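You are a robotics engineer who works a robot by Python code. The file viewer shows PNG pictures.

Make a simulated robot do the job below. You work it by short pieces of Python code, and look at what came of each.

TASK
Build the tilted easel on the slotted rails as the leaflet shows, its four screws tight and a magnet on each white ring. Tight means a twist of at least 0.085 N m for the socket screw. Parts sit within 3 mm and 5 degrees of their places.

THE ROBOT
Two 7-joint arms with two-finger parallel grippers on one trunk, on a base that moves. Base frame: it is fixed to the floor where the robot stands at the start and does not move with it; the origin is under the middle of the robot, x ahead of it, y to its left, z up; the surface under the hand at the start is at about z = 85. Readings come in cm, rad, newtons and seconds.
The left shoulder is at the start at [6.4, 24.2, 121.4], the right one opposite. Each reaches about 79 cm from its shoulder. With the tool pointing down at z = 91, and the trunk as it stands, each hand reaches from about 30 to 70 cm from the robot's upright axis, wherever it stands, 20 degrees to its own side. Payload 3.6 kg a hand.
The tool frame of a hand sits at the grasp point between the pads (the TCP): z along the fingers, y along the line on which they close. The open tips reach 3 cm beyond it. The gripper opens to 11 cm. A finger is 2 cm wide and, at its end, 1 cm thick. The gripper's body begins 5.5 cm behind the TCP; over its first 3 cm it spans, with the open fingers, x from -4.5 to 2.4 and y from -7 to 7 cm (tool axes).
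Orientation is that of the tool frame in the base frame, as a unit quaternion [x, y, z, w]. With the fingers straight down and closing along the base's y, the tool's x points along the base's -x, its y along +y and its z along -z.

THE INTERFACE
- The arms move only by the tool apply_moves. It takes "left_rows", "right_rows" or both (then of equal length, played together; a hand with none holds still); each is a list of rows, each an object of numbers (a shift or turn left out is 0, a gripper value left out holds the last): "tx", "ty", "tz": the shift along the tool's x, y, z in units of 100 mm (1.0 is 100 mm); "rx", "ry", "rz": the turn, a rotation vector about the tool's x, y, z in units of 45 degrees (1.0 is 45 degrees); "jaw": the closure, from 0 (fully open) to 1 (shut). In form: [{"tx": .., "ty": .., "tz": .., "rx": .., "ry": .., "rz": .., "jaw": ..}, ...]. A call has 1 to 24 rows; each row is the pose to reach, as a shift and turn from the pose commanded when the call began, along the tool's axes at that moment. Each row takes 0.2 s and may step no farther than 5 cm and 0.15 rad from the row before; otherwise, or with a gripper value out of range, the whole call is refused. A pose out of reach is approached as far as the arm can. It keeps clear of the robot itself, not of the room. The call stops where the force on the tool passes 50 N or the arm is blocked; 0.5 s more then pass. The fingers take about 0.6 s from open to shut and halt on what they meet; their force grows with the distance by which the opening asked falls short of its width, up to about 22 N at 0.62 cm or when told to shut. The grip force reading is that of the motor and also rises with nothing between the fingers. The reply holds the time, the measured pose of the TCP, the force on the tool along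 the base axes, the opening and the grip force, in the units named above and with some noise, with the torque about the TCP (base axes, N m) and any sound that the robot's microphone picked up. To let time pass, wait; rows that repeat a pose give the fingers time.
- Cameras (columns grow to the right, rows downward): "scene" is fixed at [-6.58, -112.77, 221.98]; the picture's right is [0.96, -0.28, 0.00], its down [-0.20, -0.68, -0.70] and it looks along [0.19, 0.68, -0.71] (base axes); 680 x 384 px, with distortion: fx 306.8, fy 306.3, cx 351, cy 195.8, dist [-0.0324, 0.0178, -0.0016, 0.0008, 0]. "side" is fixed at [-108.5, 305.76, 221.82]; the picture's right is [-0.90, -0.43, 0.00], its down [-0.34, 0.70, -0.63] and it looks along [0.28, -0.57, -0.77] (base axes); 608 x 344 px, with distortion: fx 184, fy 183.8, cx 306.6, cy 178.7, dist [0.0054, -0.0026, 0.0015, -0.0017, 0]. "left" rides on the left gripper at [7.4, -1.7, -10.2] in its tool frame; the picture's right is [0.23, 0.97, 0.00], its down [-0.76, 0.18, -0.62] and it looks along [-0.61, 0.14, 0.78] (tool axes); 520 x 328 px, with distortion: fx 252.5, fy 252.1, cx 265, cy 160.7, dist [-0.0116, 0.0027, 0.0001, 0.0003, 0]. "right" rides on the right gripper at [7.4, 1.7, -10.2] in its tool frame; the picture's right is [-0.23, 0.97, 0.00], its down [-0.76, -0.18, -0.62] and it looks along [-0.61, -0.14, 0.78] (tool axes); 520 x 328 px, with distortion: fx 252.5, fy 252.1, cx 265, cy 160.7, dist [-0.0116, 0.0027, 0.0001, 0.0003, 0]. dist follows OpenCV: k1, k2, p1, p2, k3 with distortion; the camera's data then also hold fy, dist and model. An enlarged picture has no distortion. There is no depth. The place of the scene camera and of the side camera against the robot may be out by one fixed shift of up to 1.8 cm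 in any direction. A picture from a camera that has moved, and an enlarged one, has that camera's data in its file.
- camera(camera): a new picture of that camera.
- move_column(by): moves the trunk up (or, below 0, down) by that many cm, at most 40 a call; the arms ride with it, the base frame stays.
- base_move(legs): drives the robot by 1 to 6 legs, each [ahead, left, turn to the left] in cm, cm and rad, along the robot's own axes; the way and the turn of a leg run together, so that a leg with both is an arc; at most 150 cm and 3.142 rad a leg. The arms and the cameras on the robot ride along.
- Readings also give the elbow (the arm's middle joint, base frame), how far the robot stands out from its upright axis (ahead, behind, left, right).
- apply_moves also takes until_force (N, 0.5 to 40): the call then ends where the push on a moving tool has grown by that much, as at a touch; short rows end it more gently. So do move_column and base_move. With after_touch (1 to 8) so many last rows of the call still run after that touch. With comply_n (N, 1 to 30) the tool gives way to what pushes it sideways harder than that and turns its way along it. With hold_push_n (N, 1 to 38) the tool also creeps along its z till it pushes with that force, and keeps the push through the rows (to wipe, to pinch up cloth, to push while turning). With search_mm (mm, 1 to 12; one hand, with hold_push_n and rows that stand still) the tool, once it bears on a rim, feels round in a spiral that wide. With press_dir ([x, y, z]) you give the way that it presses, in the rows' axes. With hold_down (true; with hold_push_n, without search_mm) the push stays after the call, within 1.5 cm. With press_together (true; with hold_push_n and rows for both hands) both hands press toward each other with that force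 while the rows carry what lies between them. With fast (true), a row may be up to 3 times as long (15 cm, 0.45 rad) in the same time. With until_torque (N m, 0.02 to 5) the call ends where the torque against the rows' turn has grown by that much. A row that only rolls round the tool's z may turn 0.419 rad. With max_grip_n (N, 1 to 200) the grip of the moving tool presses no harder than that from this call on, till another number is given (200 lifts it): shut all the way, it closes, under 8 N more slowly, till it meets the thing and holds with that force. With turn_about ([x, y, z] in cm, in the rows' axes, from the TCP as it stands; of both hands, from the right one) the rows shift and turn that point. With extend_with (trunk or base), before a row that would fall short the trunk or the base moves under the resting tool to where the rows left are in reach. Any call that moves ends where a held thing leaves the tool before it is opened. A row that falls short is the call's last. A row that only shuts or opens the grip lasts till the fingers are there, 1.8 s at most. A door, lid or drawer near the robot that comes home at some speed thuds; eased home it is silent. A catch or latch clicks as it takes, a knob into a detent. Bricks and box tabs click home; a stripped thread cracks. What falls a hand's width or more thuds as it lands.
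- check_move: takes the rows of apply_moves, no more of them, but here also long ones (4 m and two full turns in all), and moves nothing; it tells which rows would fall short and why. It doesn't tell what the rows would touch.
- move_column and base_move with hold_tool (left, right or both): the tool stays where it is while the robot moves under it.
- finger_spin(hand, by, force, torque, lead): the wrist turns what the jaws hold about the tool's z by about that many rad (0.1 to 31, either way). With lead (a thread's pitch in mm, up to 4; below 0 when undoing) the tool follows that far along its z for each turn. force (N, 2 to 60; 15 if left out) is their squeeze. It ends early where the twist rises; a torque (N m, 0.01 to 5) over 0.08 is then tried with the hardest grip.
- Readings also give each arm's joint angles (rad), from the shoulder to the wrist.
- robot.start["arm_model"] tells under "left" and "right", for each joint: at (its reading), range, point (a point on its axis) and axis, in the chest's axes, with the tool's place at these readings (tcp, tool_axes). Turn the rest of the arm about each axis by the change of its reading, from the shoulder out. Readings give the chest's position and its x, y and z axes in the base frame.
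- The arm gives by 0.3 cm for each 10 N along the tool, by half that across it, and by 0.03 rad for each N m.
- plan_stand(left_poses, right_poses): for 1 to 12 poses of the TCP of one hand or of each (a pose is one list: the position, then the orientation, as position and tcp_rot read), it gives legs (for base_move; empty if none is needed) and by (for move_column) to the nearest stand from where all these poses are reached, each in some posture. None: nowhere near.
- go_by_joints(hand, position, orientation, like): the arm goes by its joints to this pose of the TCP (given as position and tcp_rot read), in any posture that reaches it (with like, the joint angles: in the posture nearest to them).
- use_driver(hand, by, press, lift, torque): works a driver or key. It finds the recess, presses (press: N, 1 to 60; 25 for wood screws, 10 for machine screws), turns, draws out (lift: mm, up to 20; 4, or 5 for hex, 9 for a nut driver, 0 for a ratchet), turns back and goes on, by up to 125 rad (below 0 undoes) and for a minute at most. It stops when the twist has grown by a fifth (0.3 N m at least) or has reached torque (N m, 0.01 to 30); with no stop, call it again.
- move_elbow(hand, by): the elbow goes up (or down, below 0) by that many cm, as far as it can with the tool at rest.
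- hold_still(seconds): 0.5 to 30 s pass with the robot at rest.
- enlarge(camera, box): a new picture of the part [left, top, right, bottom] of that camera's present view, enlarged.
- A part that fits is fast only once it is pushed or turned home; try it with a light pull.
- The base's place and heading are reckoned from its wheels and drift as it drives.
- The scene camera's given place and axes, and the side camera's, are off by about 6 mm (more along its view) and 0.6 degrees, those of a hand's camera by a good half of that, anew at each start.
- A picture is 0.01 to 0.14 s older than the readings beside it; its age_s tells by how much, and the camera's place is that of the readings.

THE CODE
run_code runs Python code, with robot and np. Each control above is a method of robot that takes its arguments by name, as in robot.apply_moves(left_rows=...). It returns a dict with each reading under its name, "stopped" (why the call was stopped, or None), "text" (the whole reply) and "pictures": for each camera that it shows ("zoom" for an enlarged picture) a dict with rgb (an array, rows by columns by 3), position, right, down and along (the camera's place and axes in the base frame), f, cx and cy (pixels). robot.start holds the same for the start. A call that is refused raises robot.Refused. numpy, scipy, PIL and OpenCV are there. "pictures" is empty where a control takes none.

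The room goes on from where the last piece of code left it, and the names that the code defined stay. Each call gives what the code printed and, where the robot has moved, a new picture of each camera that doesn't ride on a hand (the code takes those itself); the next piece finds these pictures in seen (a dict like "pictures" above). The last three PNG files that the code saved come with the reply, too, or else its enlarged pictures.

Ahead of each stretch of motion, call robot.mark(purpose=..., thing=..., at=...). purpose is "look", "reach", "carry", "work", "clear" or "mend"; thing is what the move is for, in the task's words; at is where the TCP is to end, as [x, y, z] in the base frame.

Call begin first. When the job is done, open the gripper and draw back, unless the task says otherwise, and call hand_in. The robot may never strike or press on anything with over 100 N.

Request:
begin()

```text
The code runs in /workdir/runs/start0.
time_s: 0.0
left_position: [47.11, 12.65, 124.43]
left_tcp_rot: [-0.001, 1.0, -0.001, 0.0]
left_wrist_force: [0.3, 0.4, 0.1]
left_torque: [-0.01, -0.01, -0.02]
left_grip_width: 10.98
left_grasp_force: 0.0
left_joint angles: [2.302, 0.471, -1.735, 1.517, 2.84, -2.131, 1.778]
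left_elbow: [30.35, 36.08, 137.5]
right_position: [39.25, -26.77, 120.46]
right_tcp_rot: [0.0, 1.0, 0.0, 0.0]
right_wrist_force: [-1.3, -1.4, 0.3]
right_torque: [-0.01, -0.03, 0.01]
right_grip_width: 11.01
right_grasp_force: 0.1
right_joint angles: [2.171, 1.011, -1.536, 1.991, -2.032, 2.365, -2.979]
right_elbow: [23.21, -49.07, 130.45]
trunk travel left (down, up): [-33.0, 43.3]
robot x, y, heading: [0.03, -0.42, -0.0]
stands out: [52.5, 27.0, 42.7, 55.6]
chest position: [4.53, -0.09, 121.69]
chest axes: [[0.9925, 0.0, -0.1224], [0.0, 1.0, 0.0001], [0.1224, -0.0001, 0.9925]]
at 0 s; pictures: scene, side
```

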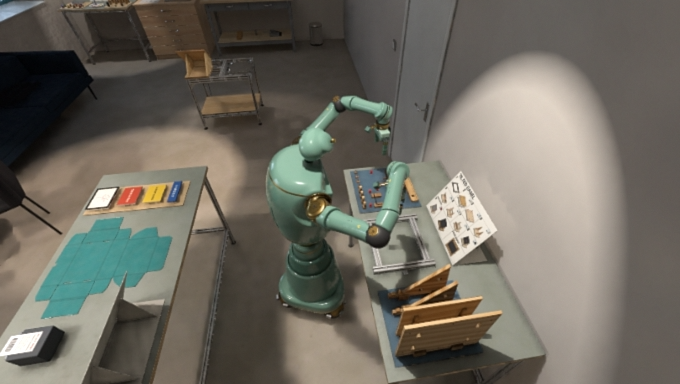

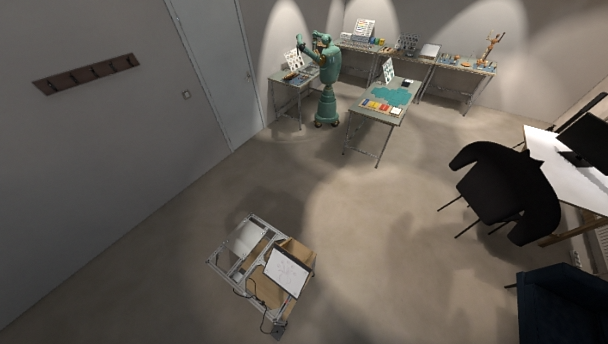

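```python
from PIL import Image
import json
def save(p,name,scale=1):
    im=Image.fromarray(p['rgb'])
    if scale!=1: im=im.resize((int(im.width*scale),int(im.height*scale)),Image.LANCZOS)
    im.save(name)
r=robot.enlarge(camera='scene',box=[415,165,510,270]); z=r['pictures']['zoom']; save(z,'z1.png'); print(z['rgb'].shape, {k:v for k,v in z.items() if k!='rgb'})
L=robot.camera(camera='left')['pictures']['left']; save(L,'l.png',2)
R=robot.camera(camera='right')['pictures']['right']; save(R,'r.png',2)
print({k:v for k,v in L.items() if k!='rgb'})
print(robot.start.keys())
print(robot.start['arm_model'])
```

```text
(385, 680, 3) {'position': array([  -6.58, -112.77,  221.98]), 'right': array([ 0.961 , -0.2765,  0.    ]), 'down': array([-0.1965, -0.6831, -0.7034]), 'along': array([ 0.1944,  0.6759, -0.7108]), 'f': 1114.1, 'cx': -67.5, 'cy': 112.1, 'age_s': 0.103}
{'position': array([ 39.65,  10.81, 134.63]), 'right': array([-0.2278,  0.9737,  0.0013]), 'down': array([0.7628, 0.1776, 0.6218]), 'along': array([ 0.6053,  0.1426, -0.7831]), 'f': 252.5, 'cx': 265.0, 'cy': 160.7, 'fy': 252.1, 'dist': array([-0.0116,  0.0027,  0.0001,  0.0003,  0.    ]), 'model': 'radial', 'age_s': 0.087}
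dict_keys(['stopped', 'text', 'time_s', 'left_position', 'left_tcp_rot', 'left_wrist_force', 'left_torque', 'left_grip_width', 'left_grasp_force', 'left_joint angles', 'left_elbow', 'right_position', 'right_tcp_rot', 'right_wrist_force', 'right_torque', 'right_grip_width', 'right_grasp_force', 'right_joint angles', 'right_elbow', 'trunk travel left (down, up)', 'robot x, y, heading', 'stands out', 'chest position', 'chest axes', 'pictures', 'arm_model'])
{'left': {'at': [2.30191, 0.47106, -1.73503, 1.51704, 2.83913, -2.13175, 1.77779], 'range': [[-1.15192, 2.96706], [-0.40143, 2.56563], [-2.56563, 2.56563], [0.03491, 2.51327], [-2.86234, 2.86234], [-2.86234, 2.86234], [-3.00197, 3.00197]], 'point': [[1.94, 17.38, 0.02], [1.94, 24.18, 0.02], [8.14, 28.43, 5.59], [23.91, 35.78, 19.11], [30.17, 29.37, 22.74], [39.52, 12.66, 26.84], [40.2, 12.66, 21.38]], 'axis': [[0.0, -1.0, 0.0001], [-0.6681, 0.0001, 0.7441], [-0.663, -0.4539, -0.5953], [0.6039, 0.1457, -0.7837], [-0.4774, 0.8534, -0.2092], [-0.9026, 0.1774, 0.3923], [-0.1227, 0.0004, 0.9924]], 'slides': [False, False, False, False, False, False, False], 'tcp': [41.85, 12.65, 7.98], 'tool_axes': [[-0.9924, -0.001, -0.1227], [-0.0009, 1.0, -0.0005], [0.1227, -0.0004, -0.9924]]}, 'right': {'at': [2.17032, 1.01089, -1.53537, 1.99177, -2.03121, 2.36422, -2.97858], 'range': [[-1.15192, 2.96706], [-0.40143, 2.56563], [-2.56563, 2.56563], [0.03491, 2.51327], [-2.86234, 2.86234], [-2.86234, 2.86234], [-3.00197, 3.00197]], 'point': [[1.94, -17.36, 0.02], [1.94, -24.16, 0.02], [6.04, -32.09, 2.83], [17.59, -49.05, 10.86], [23.62, -43.02, 15.4], [32.25, -26.75, 22.07], [32.92, -26.75, 16.61]], 'axis': [[0.0, -1.0, 0.0001], [0.5647, -0.0001, -0.8253], [0.4383, -0.8473, 0.3], [-0.5891, -0.0187, 0.8078], [0.4406, 0.8306, 0.3405], [-0.0784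, 0.8544, -0.5137], [0.1221, -0.0001, -0.9925]], 'slides': [False, False, False, False, False, False, False], 'tcp': [34.57, -26.75, 3.21], 'tool_axes': [[-0.9925, -0.0001, -0.1221], [-0.0001, 1.0, -0.0002], [0.1221, -0.0001, -0.9925]]}}
at 0 s; pictures: z1.png, l.png, r.png
```

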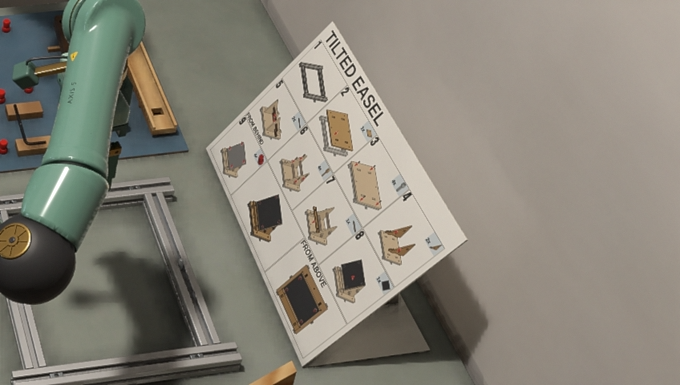

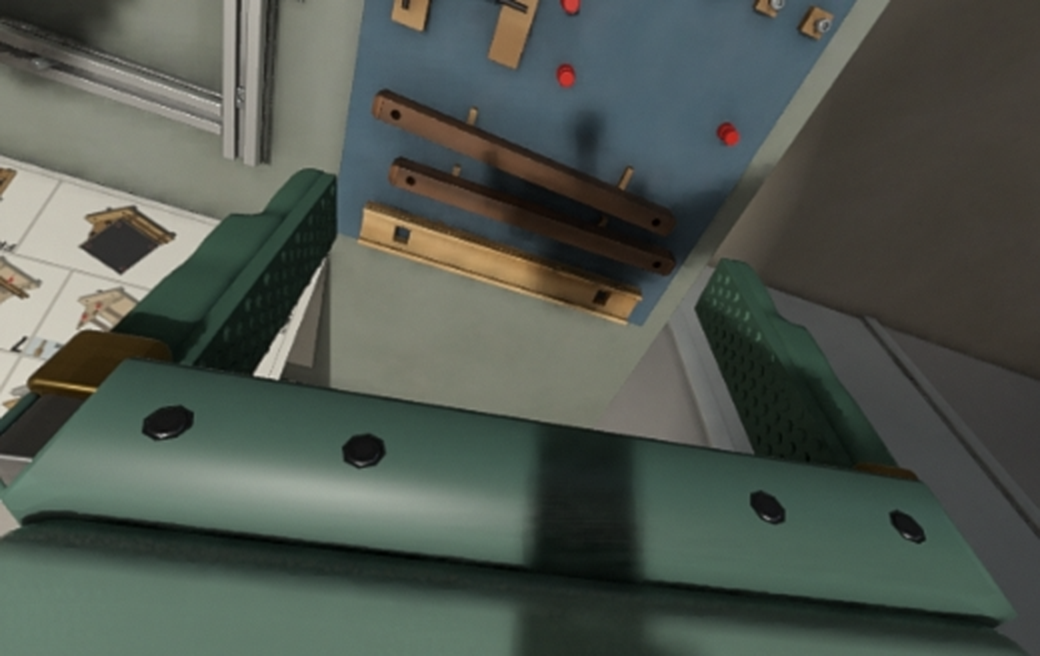

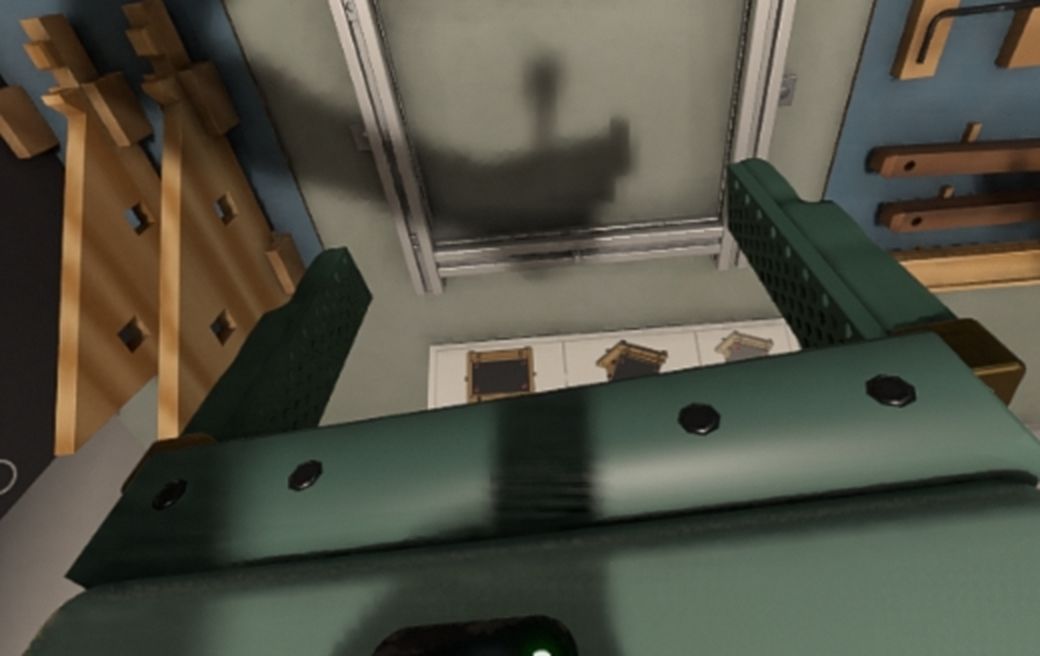

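```python
import cv2
def zoom(cam,box):
    return robot.enlarge(camera=cam,box=[int(b) for b in box])['pictures']['zoom']
def ray(p,u,v):
    u=np.asarray(u,float);v=np.asarray(v,float)
    f=p['f'];fy=p.get('fy',f)
    x=(u-p['cx'])/f;y=(v-p['cy'])/fy
    if 'dist' in p and p['dist'] is not None:
        pts=np.stack([u.ravel(),v.ravel()],-1)[:,None,:]
        K=np.array([[f,0,p['cx']],[0,fy,p['cy']],[0,0,1]])
        q=cv2.undistortPoints(pts,K,np.array(p['dist'],float))[:,0,:]
        x=q[:,0].reshape(u.shape);y=q[:,1].reshape(u.shape)
    d=x[...,None]*np.array(p['right'])+y[...,None]*np.array(p['down'])+np.array(p['along'])
    return d
def onz(p,u,v,z):
    d=ray(p,u,v);o=np.array(p['position'])
    t=(z-o[2])/d[...,2]
    return o+t[...,None]*d
def proj(p,P):
    P=np.asarray(P,float)-np.array(p['position'])
    X=P@np.array(p['right']);Y=P@np.array(p['down']);Z=P@np.array(p['along'])
    x=X/Z;y=Y/Z
    if 'dist' in p and p['dist'] is not None:
        k1,k2,p1,p2,k3=p['dist'];r2=x*x+y*y
        c=1+k1*r2+k2*r2**2+k3*r2**3
        x,y=x*c+2*p1*x*y+p2*(r2+2*x*x), y*c+p1*(r2+2*y*y)+2*p2*x*y
    return np.stack([p['f']*x+p['cx'],p.get('fy',p['f'])*y+p['cy']],-1)
za=zoom('scene',[410,168,523,232]); zb=zoom('scene',[410,205,523,269])
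save(za,'za.png',2);save(zb,'zb.png',2)
print(za['f'],za['rgb'].shape)
```

```text
1824.4 (385, 680, 3)
at 0 s; pictures: za.png, zb.png
```

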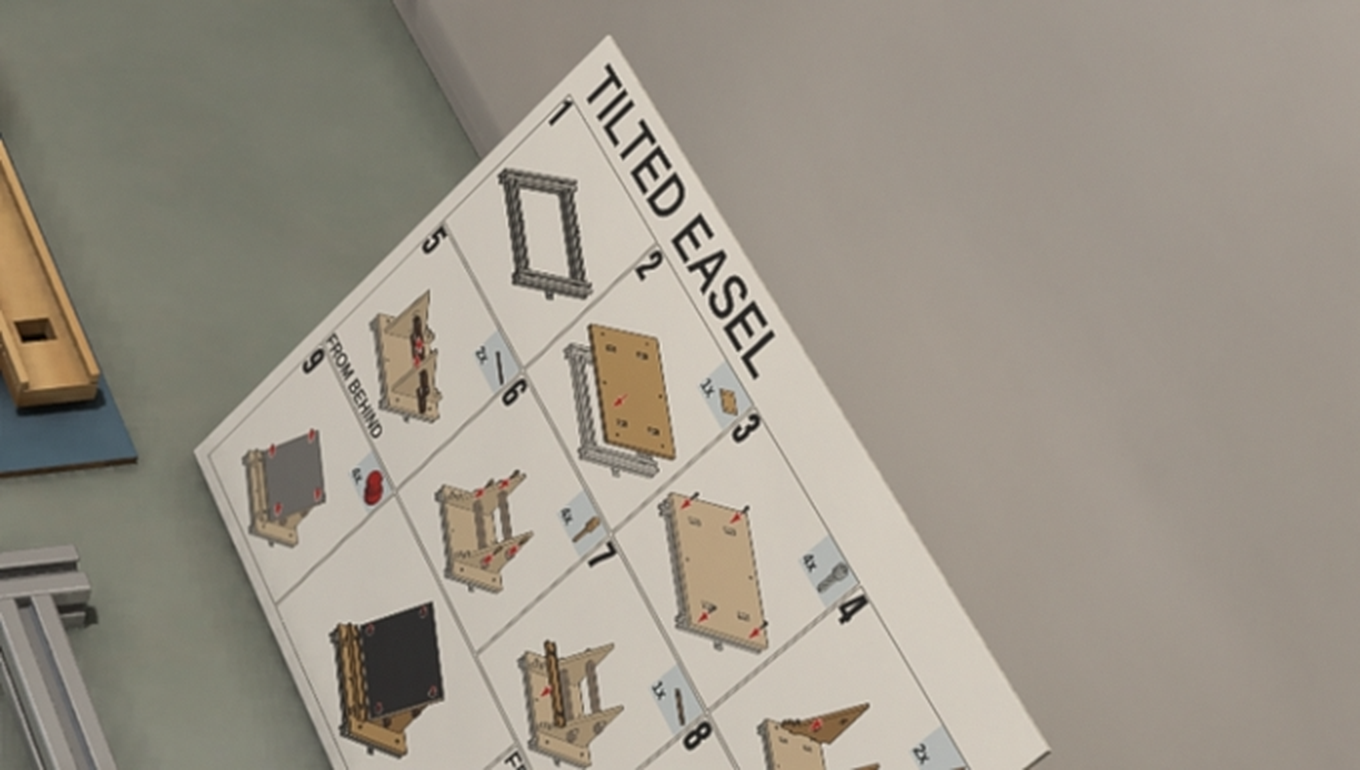

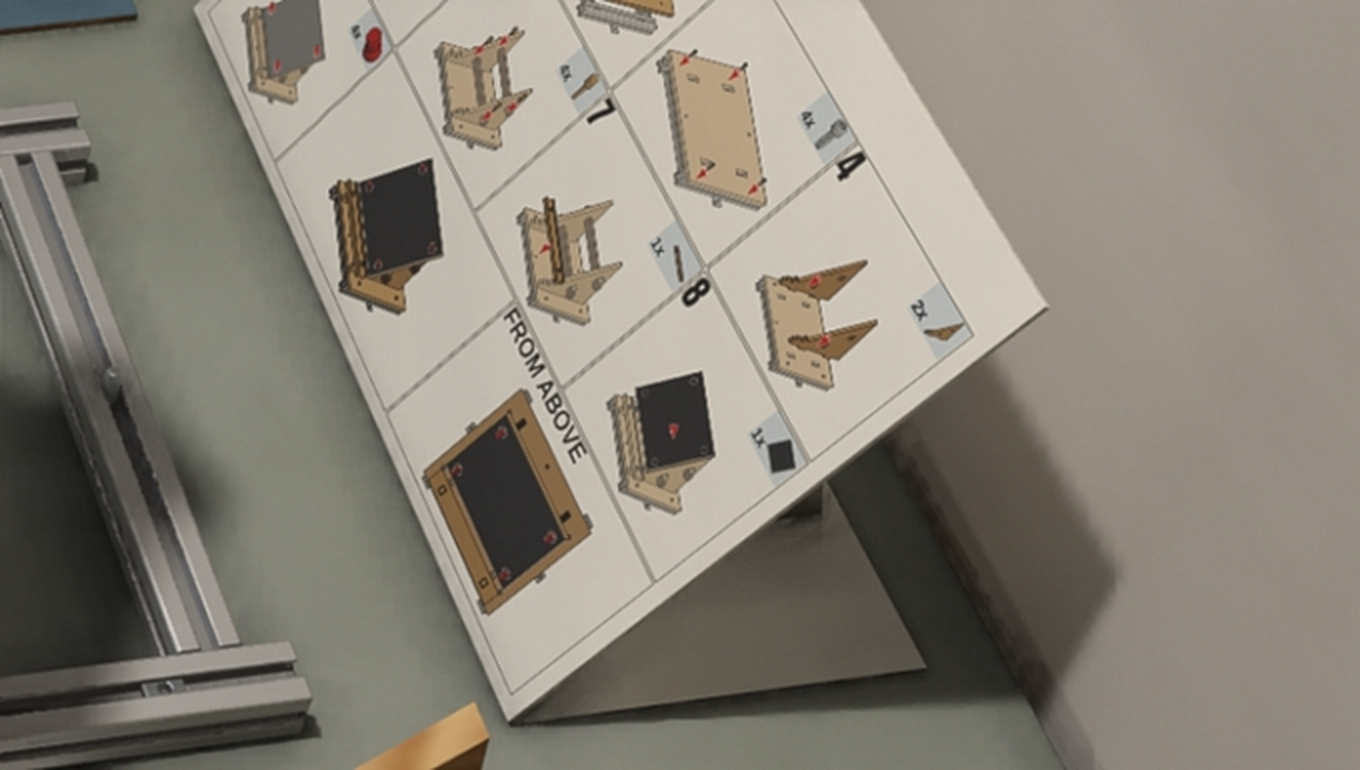

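```python
def dirs(p,pts): 
    pts=np.array(pts,float);return ray(p,pts[:,0],pts[:,1])
BL=onz(za,np.array(195/2),np.array(452/2),85.3);BR=onz(zb,np.array(512/2),np.array(720/2),85.3)
print(BL,BR,np.linalg.norm(BL-BR))
dTL=dirs(za,[[305,18.5]])[0];dTR=dirs(zb,[[1047/2,305/2]])[0]
o=za['position']
from scipy.optimize import least_squares
s=least_squares(lambda t:np.r_[(o+t[0]*dTL-BL)-(o+t[1]*dTR-BR),(o+t[0]*dTL-BL)@(BR-BL)/40],[150,150])
TL=o+s.x[0]*dTL;TR=o+s.x[1]*dTR;print(TL,TR,s.fun,np.linalg.norm(TL-BL))
def rect(ps,TL,TR,BL,W,H):
    uu,vv=np.meshgrid(np.linspace(0,1,W),np.linspace(0,1,H))
    P=TL+uu[...,None]*(TR-TL)+vv[...,None]*(BL-TL)
    out=np.zeros((H,W,3));w=np.zeros((H,W))
    for p in ps:
        q=proj(p,P).astype(np.float32)
        im=cv2.remap(p['rgb'],q[...,0],q[...,1],cv2.INTER_CUBIC)
        h_,w_=p['rgb'].shape[:2]
        m=(q[...,0]>1)&(q[...,0]<w_-2)&(q[...,1]>1)&(q[...,1]<h_-2)
        out+=im*m[...,None];w+=m
    return (out/np.maximum(w,1)[...,None]).astype(np.uint8)
ps=[za,zb]+[zoom('scene',[410,168+d,523,232+d]) for d in (0,5,10,20,30,37)]
im=rect(ps,TL,TR,BL,1600,1300);Image.fromarray(im).save('leaf.png')
zc=zoom('scene',[335,160,448,224]);save(zc,'zc.png',2)
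zd=zoom('scene',[360,205,473,269]);save(zd,'zd.png',2)
```

```text
[72.4058278  -3.73699389 85.3       ] [ 67.07104067 -45.63443359  85.3       ] 42.23571245533265
[ 87.64425954  -5.67117945 111.11588156] [ 82.20677127 -47.53608758 111.05281008] [ 0.10270114 -0.03253156  0.06307148 -0.00640917] 30.040150073812594
at 0 s; pictures: leaf.png, zc.png, zd.png
```

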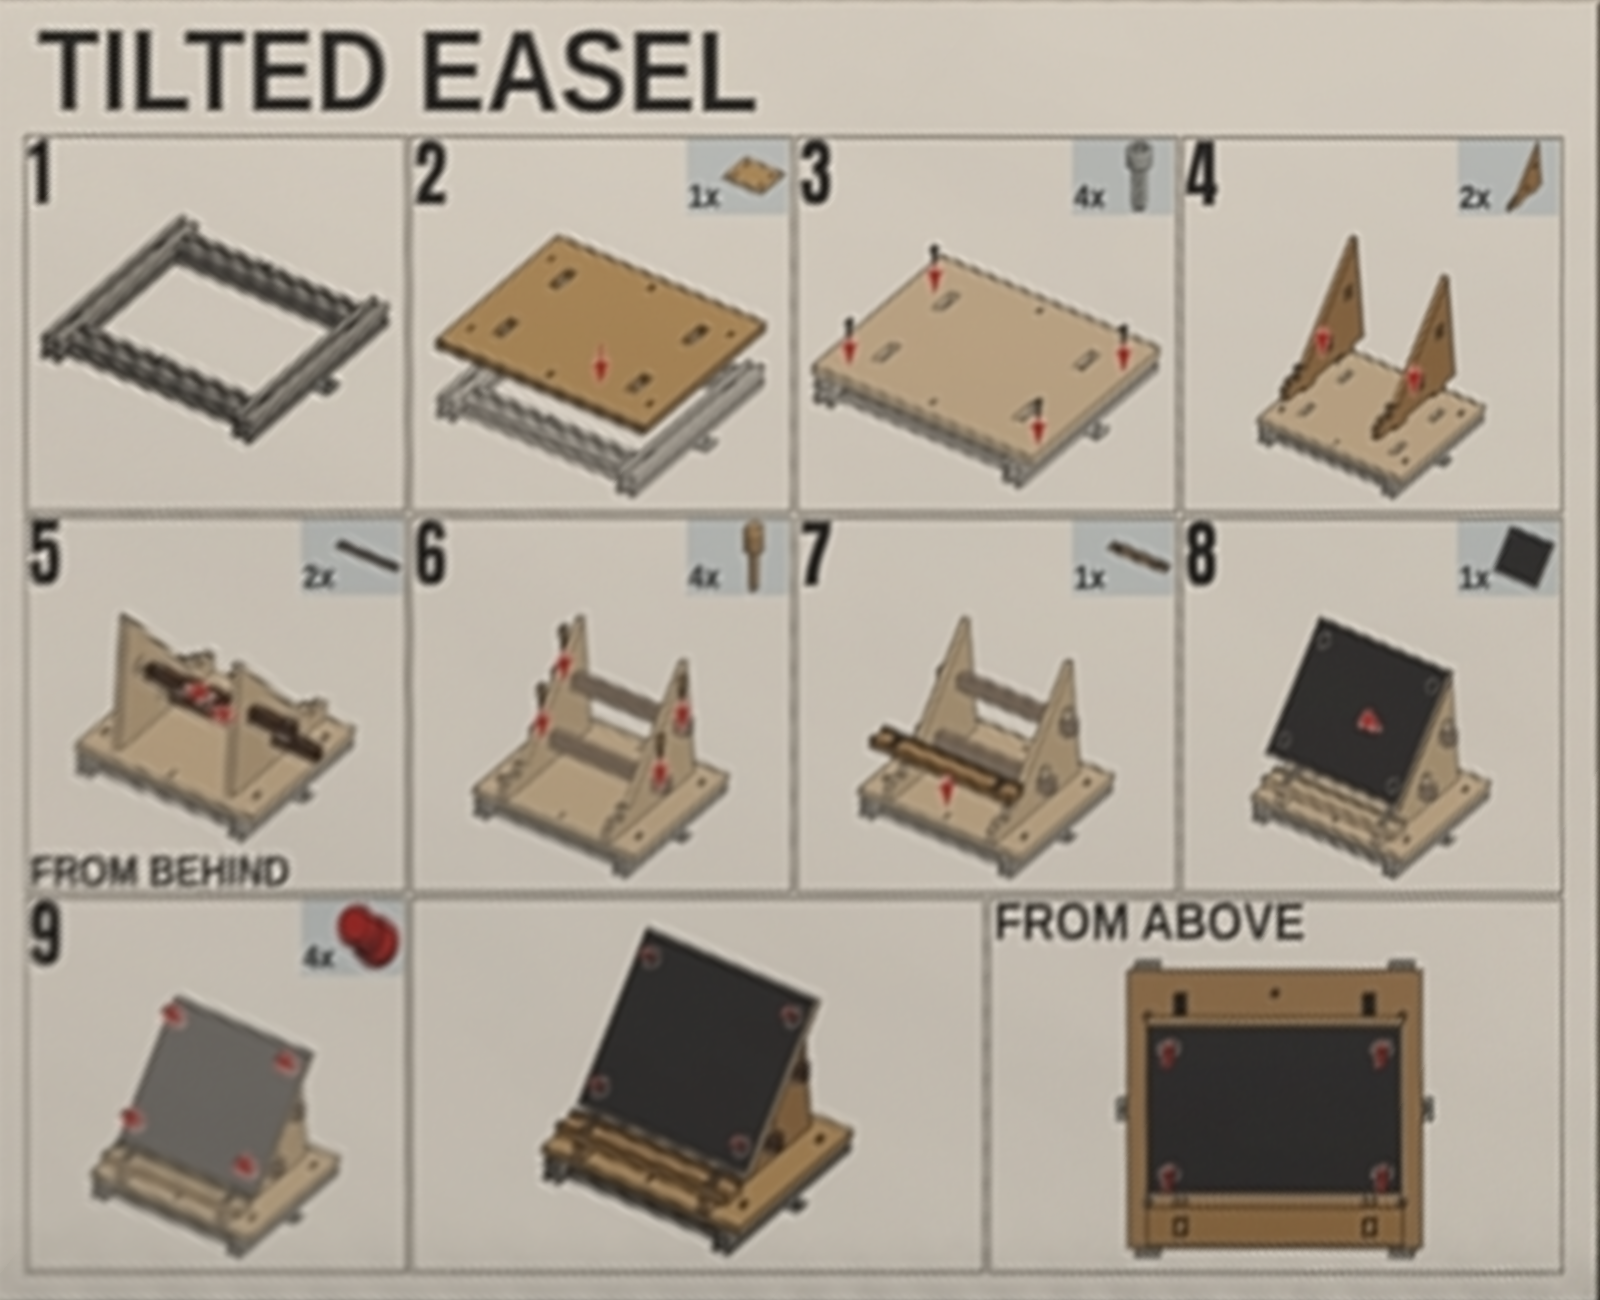

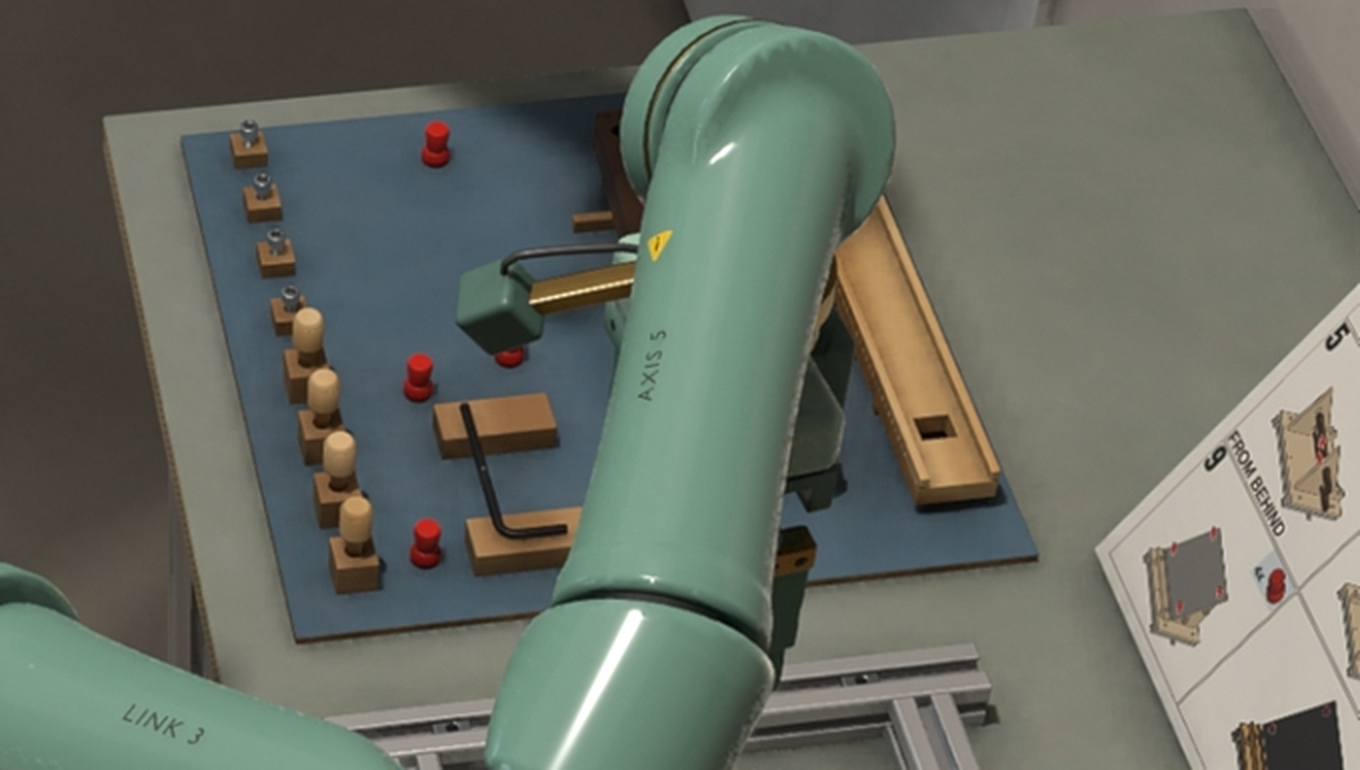

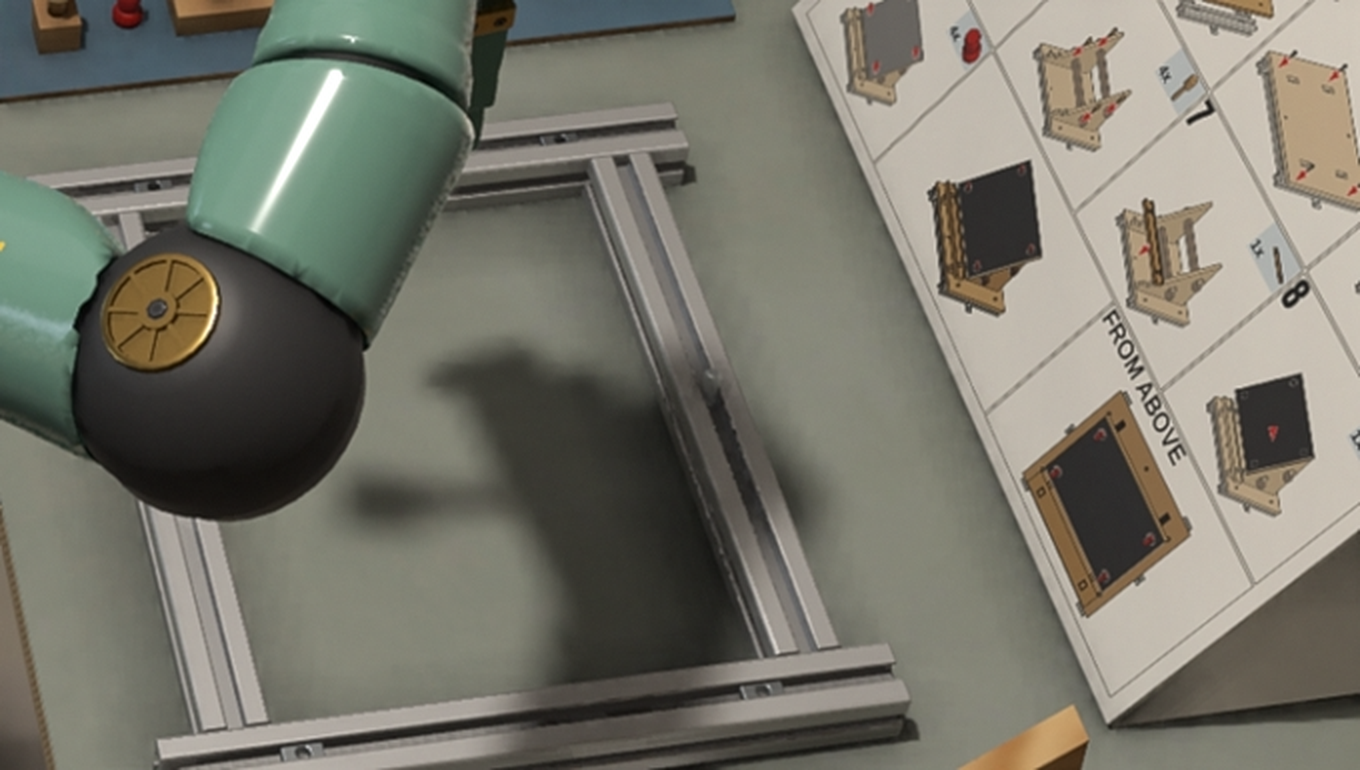

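```python
ze=zoom('scene',[370,255,510,380]);save(ze,'ze.png',2)
zf=zoom('scene',[375,260,488,324]);save(zf,'zf.png',2)
zg=zoom('scene',[385,305,505,373]);save(zg,'zg.png',2)
```

```text
at 0 s; pictures: ze.png, zf.png, zg.png
```

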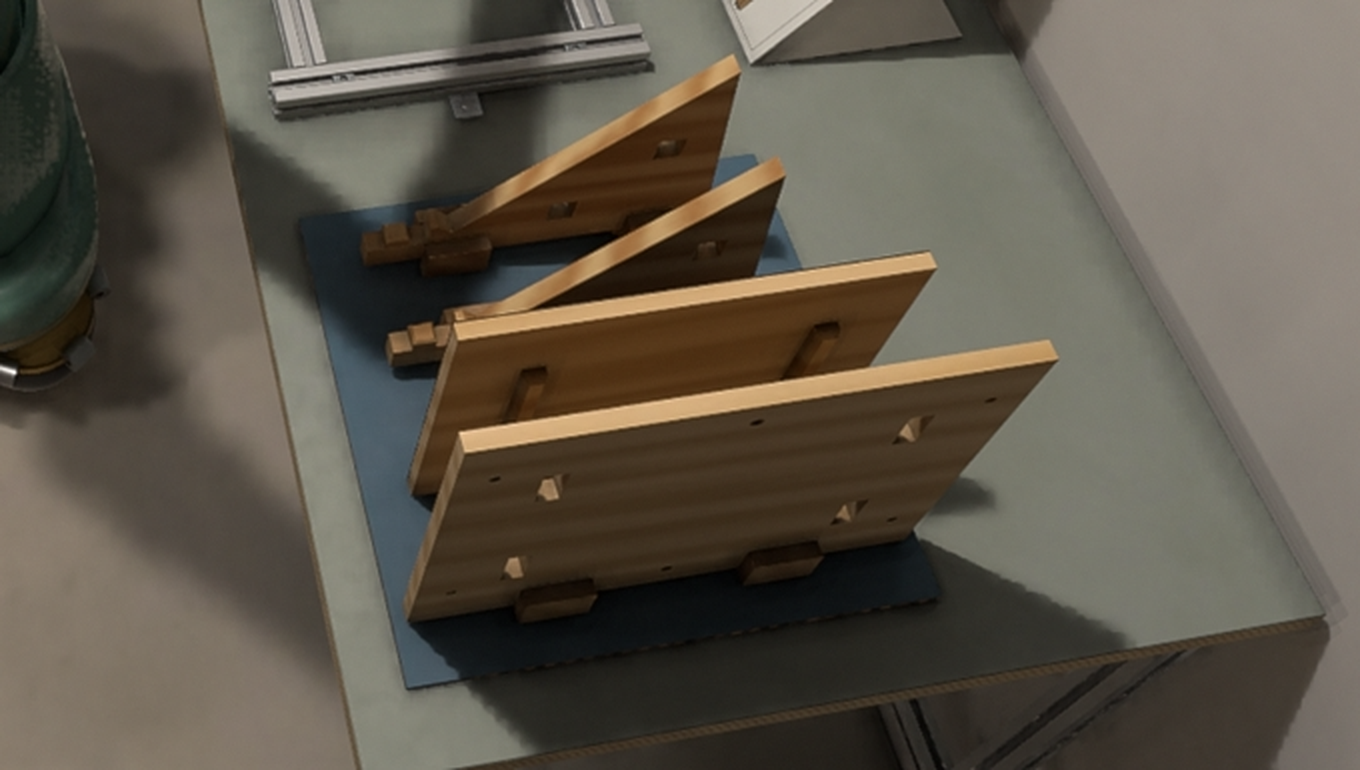

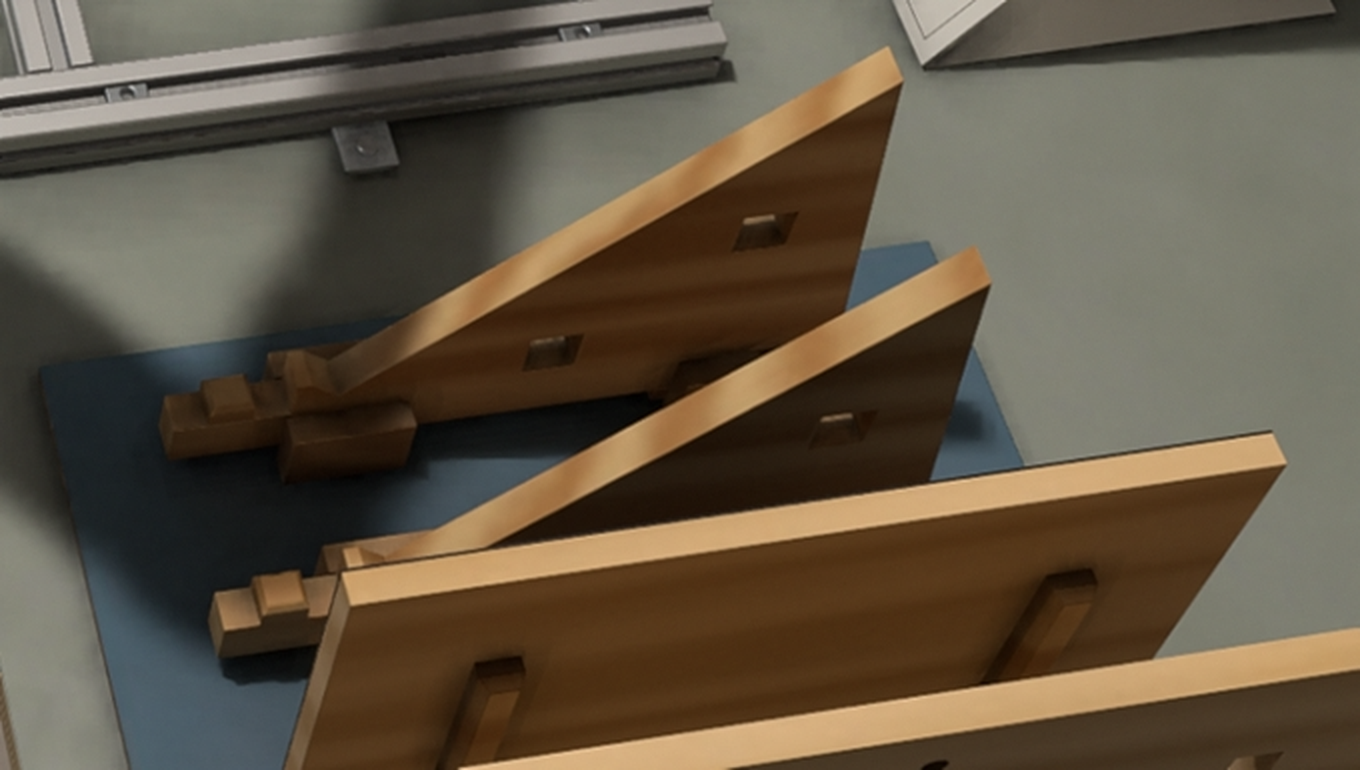

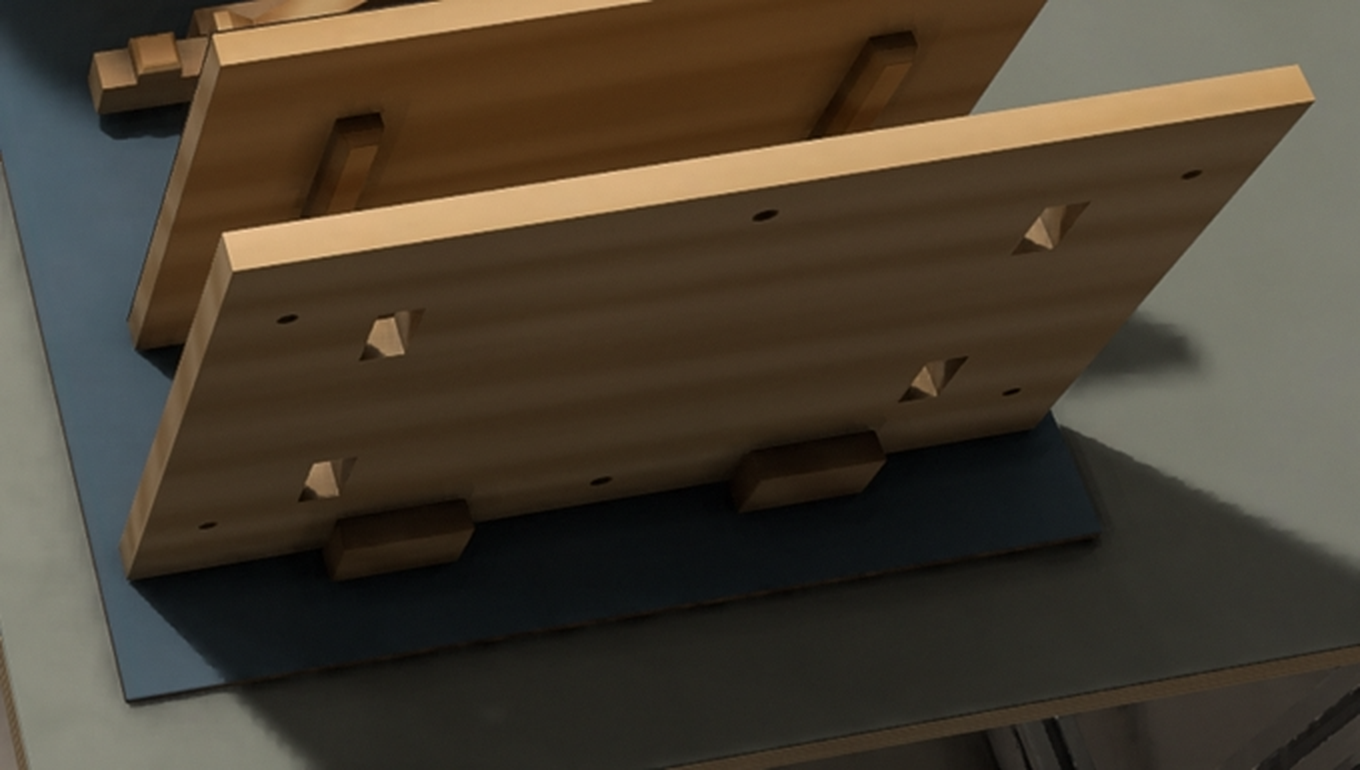

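```python
def mosaic(cam,x0,y0,x1,y1,w=113,h=64):
    out=[]
    xs=np.linspace(x0,max(x0,x1-w),max(1,int(np.ceil((x1-x0-w)/(w*0.85)))+1))
    ys=np.linspace(y0,max(y0,y1-h),max(1,int(np.ceil((y1-y0-h)/(h*0.85)))+1))
    for y in ys:
        for x in xs:
            out.append(zoom(cam,[round(x),round(y),round(x)+w,round(y)+h]))
    return out
def plane(ps,O,U,V,ur,vr,res,grid=1,name=None):
    # image cols along U from ur[0]..ur[1], rows along V
    W=int(abs(ur[1]-ur[0])*res);H=int(abs(vr[1]-vr[0])*res)
    su=np.sign(ur[1]-ur[0]);sv=np.sign(vr[1]-vr[0])
    uu,vv=np.meshgrid(ur[0]+su*np.arange(W)/res,vr[0]+sv*np.arange(H)/res)
    P=np.array(O,float)+uu[...,None]*np.array(U,float)+vv[...,None]*np.array(V,float)
    out=np.zeros((H,W,3));w=np.zeros((H,W))
    for p in ps:
        q=proj(p,P).astype(np.float32)
        Z=(P-np.array(p['position']))@np.array(p['along'])
        im=cv2.remap(p['rgb'],q[...,0],q[...,1],cv2.INTER_CUBIC)
        h_,w_=p['rgb'].shape[:2]
        m=(q[...,0]>1)&(q[...,0]<w_-2)&(q[...,1]>1)&(q[...,1]<h_-2)&(Z>0)
        ww=m*(p['f']/300.)**4
        out+=im*ww[...,None];w+=ww
    out=(out/np.maximum(w,1e-9)[...,None]).astype(np.uint8).copy()
    if grid:
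        for u in np.arange(np.ceil(min(ur)/grid)*grid,max(ur),grid):
            c=int(round((u-ur[0])*su*res));cv2.line(out,(c,0),(c,10),(255,255,0),1);cv2.putText(out,'%g'%round(u,2),(c-10,24),0,0.45,(255,255,0),1)
            for v in np.arange(np.ceil(min(vr)/grid)*grid,max(vr),grid):
                r_=int(round((v-vr[0])*sv*res));cv2.circle(out,(c,r_),1,(0,255,255),-1)
        for v in np.arange(np.ceil(min(vr)/grid)*grid,max(vr),grid):
            r_=int(round((v-vr[0])*sv*res));cv2.line(out,(0,r_),(10,r_),(255,255,0),1);cv2.putText(out,'%g'%round(v,2),(12,r_+4),0,0.45,(255,255,0),1)
    if name: Image.fromarray(out).save(name)
    return out
def top(ps,z,xr,yr,res,grid=5,name=None):
    # x up, y left
    return plane(ps,[0,0,z],[0,1,0],[1,0,0],(yr[1],yr[0]),(xr[1],xr[0]),res,grid,name)
S0=mosaic('scene',335,155,550,384)
L0=mosaic('left',0,0,520,230,174,110);R0=mosaic('right',0,0,520,260,174,110)
print(len(S0),len(L0),len(R0),L0[0]['f'],L0[0]['rgb'].shape)
top(S0,85,(15,95),(-100,50),11,5,'a.png');top(L0,85,(35,85),(-30,50),20,5,'b.png');top(R0,87,(35,85),(-75,15),18,5,'c.png');
```

```text
15 12 12 737.5 (327, 520, 3)
at 0 s; pictures: a.png, b.png, c.png
```

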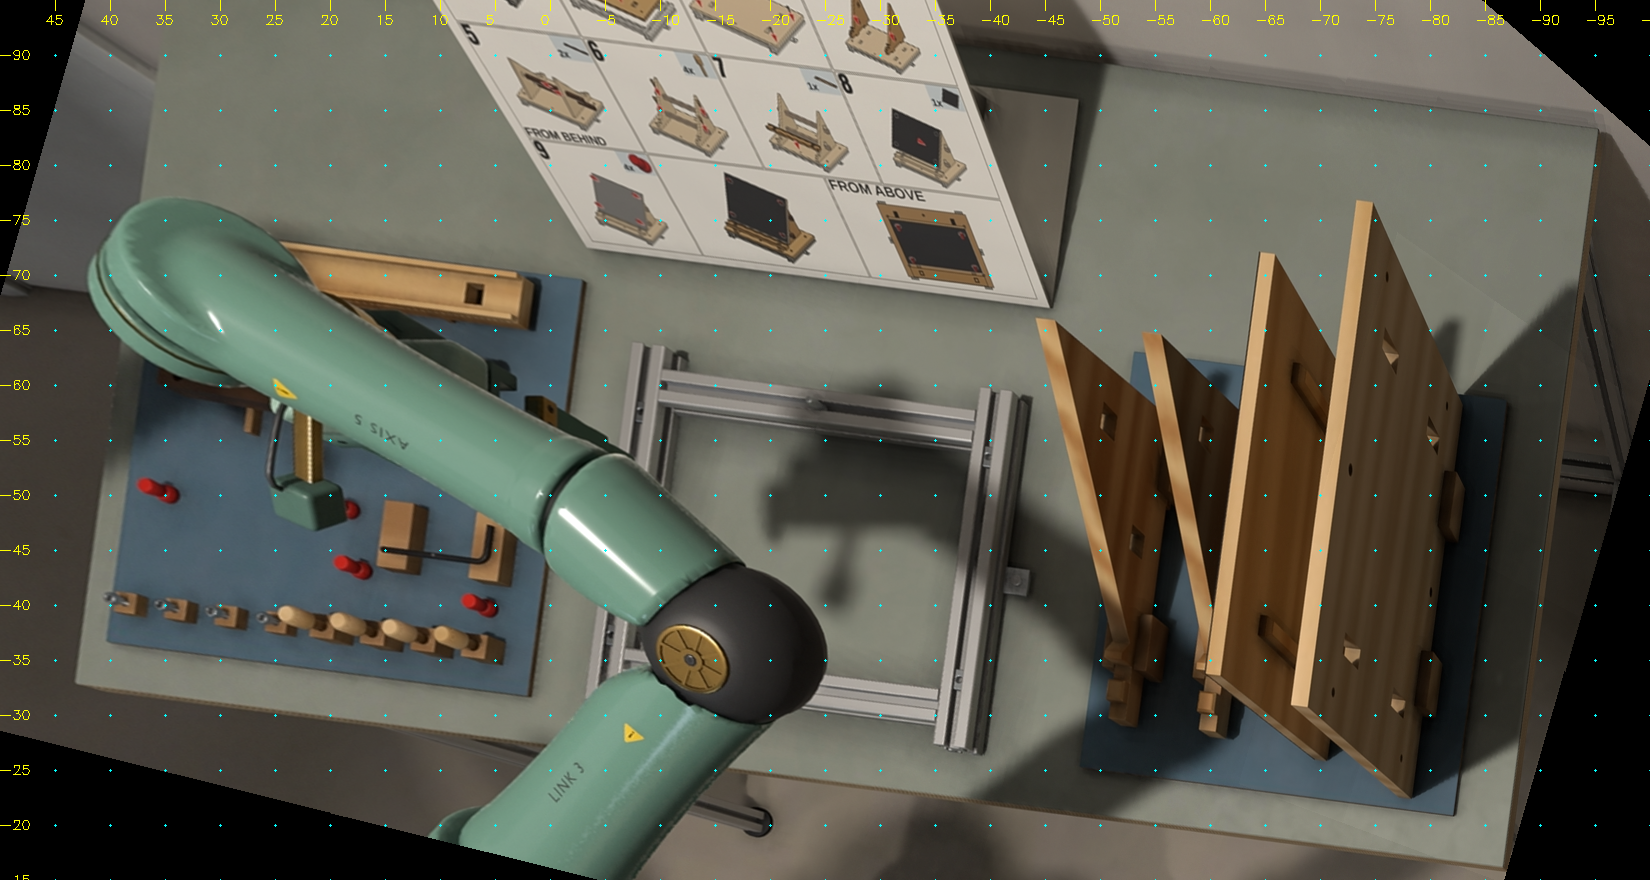

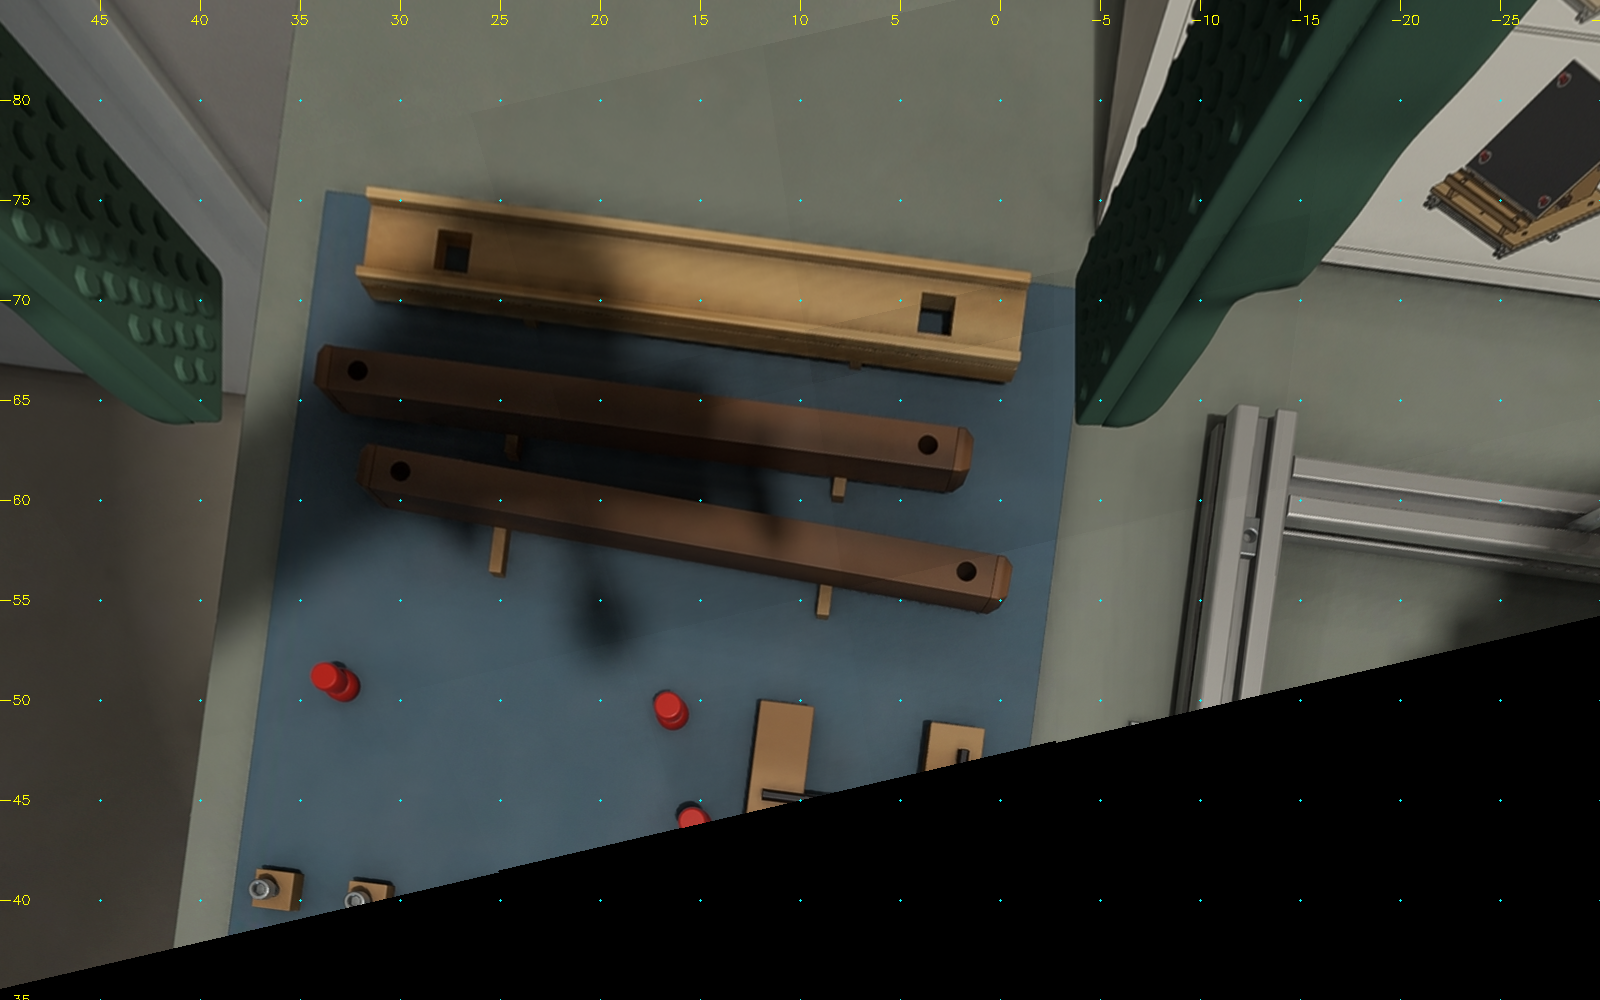

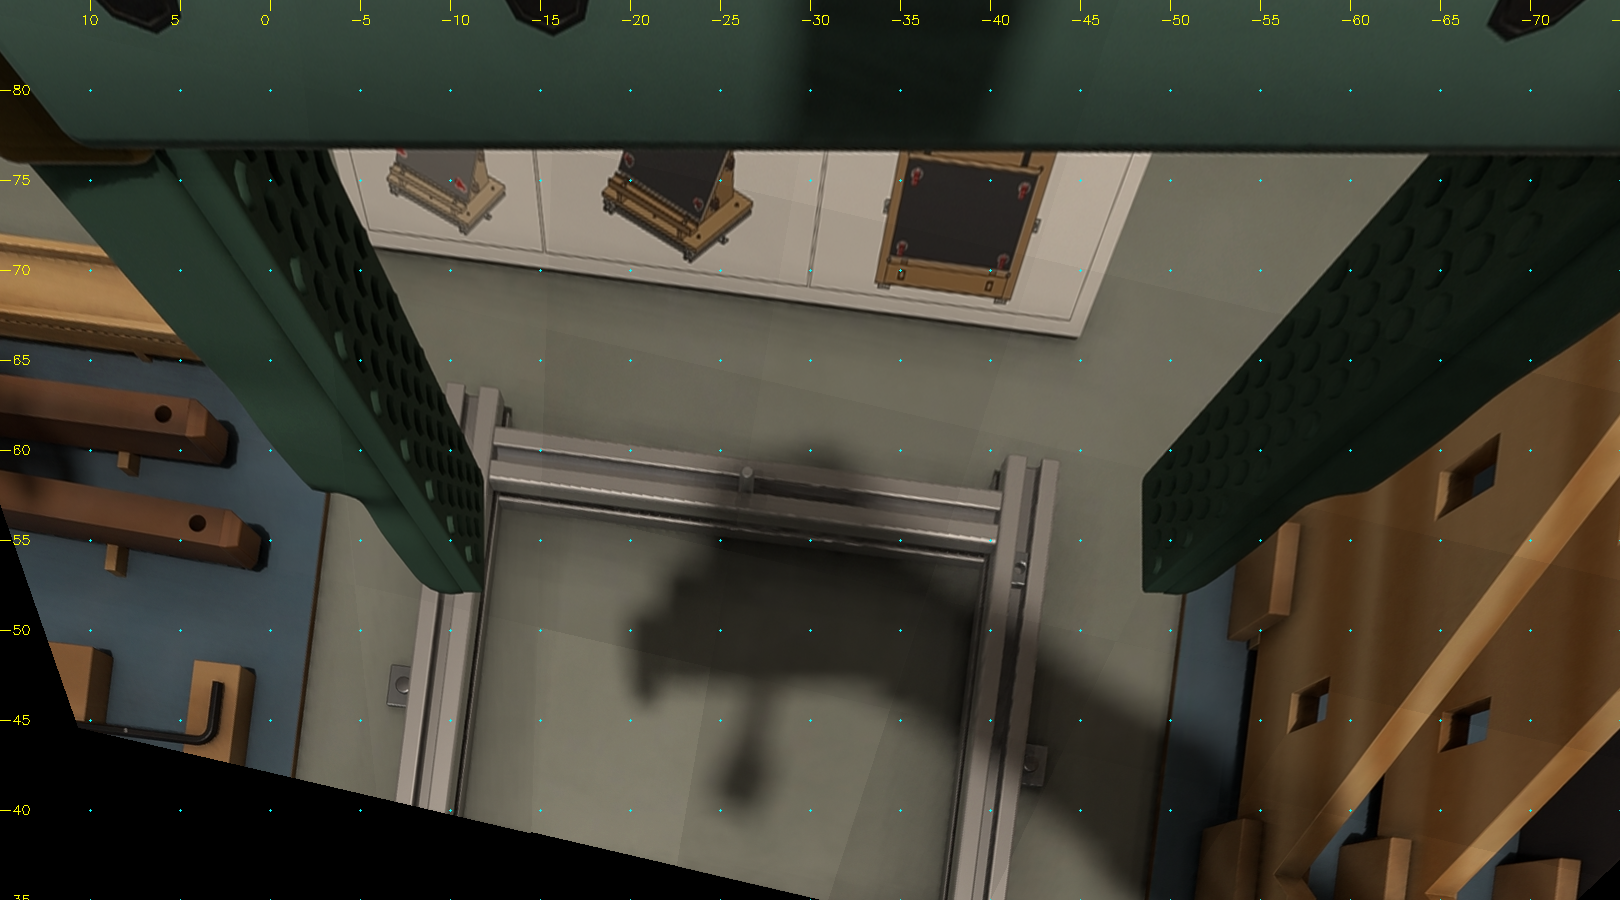

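```python
TH=np.radians(-7.3)
U=np.array([np.cos(TH),np.sin(TH),0]);V=np.array([-np.sin(TH),np.cos(TH),0]);Z=np.array([0,0,1.])
def B(u,v,z): return u*U+v*V+z*Z
def T(P): P=np.asarray(P,float);return np.stack([P@U,P@V,P[...,2]],-1)
def topT(ps,z,ur,vr,res,grid=2,name=None):
    return plane(ps,[0,0,z],V,U,(vr[1],vr[0]),(ur[1],ur[0]),res,grid,name)
def tri(obs):
    # obs: list of (cam position, point on ray)
    A=np.zeros((3,3));b=np.zeros(3)
    for o,P in obs:
        o=np.array(o,float);d=np.array(P,float)-o;d/=np.linalg.norm(d);M=np.eye(3)-np.outer(d,d);A+=M;b+=M@o
    X=np.linalg.solve(A,b)
    res=[]
    for o,P in obs:
        o=np.array(o,float);d=np.array(P,float)-o;d/=np.linalg.norm(d);res.append(np.linalg.norm((np.eye(3)-np.outer(d,d))@(X-o)))
    return X,np.round(res,2)
topT(S0,88,(26,72),(-42,18),27,2,'a.png');topT(L0,88,(26,72),(-42,18),27,2,'b.png');topT(R0,88,(26,72),(-42,18),27,2,'c.png');
```

```text
at 0 s; pictures: a.png, b.png, c.png
```

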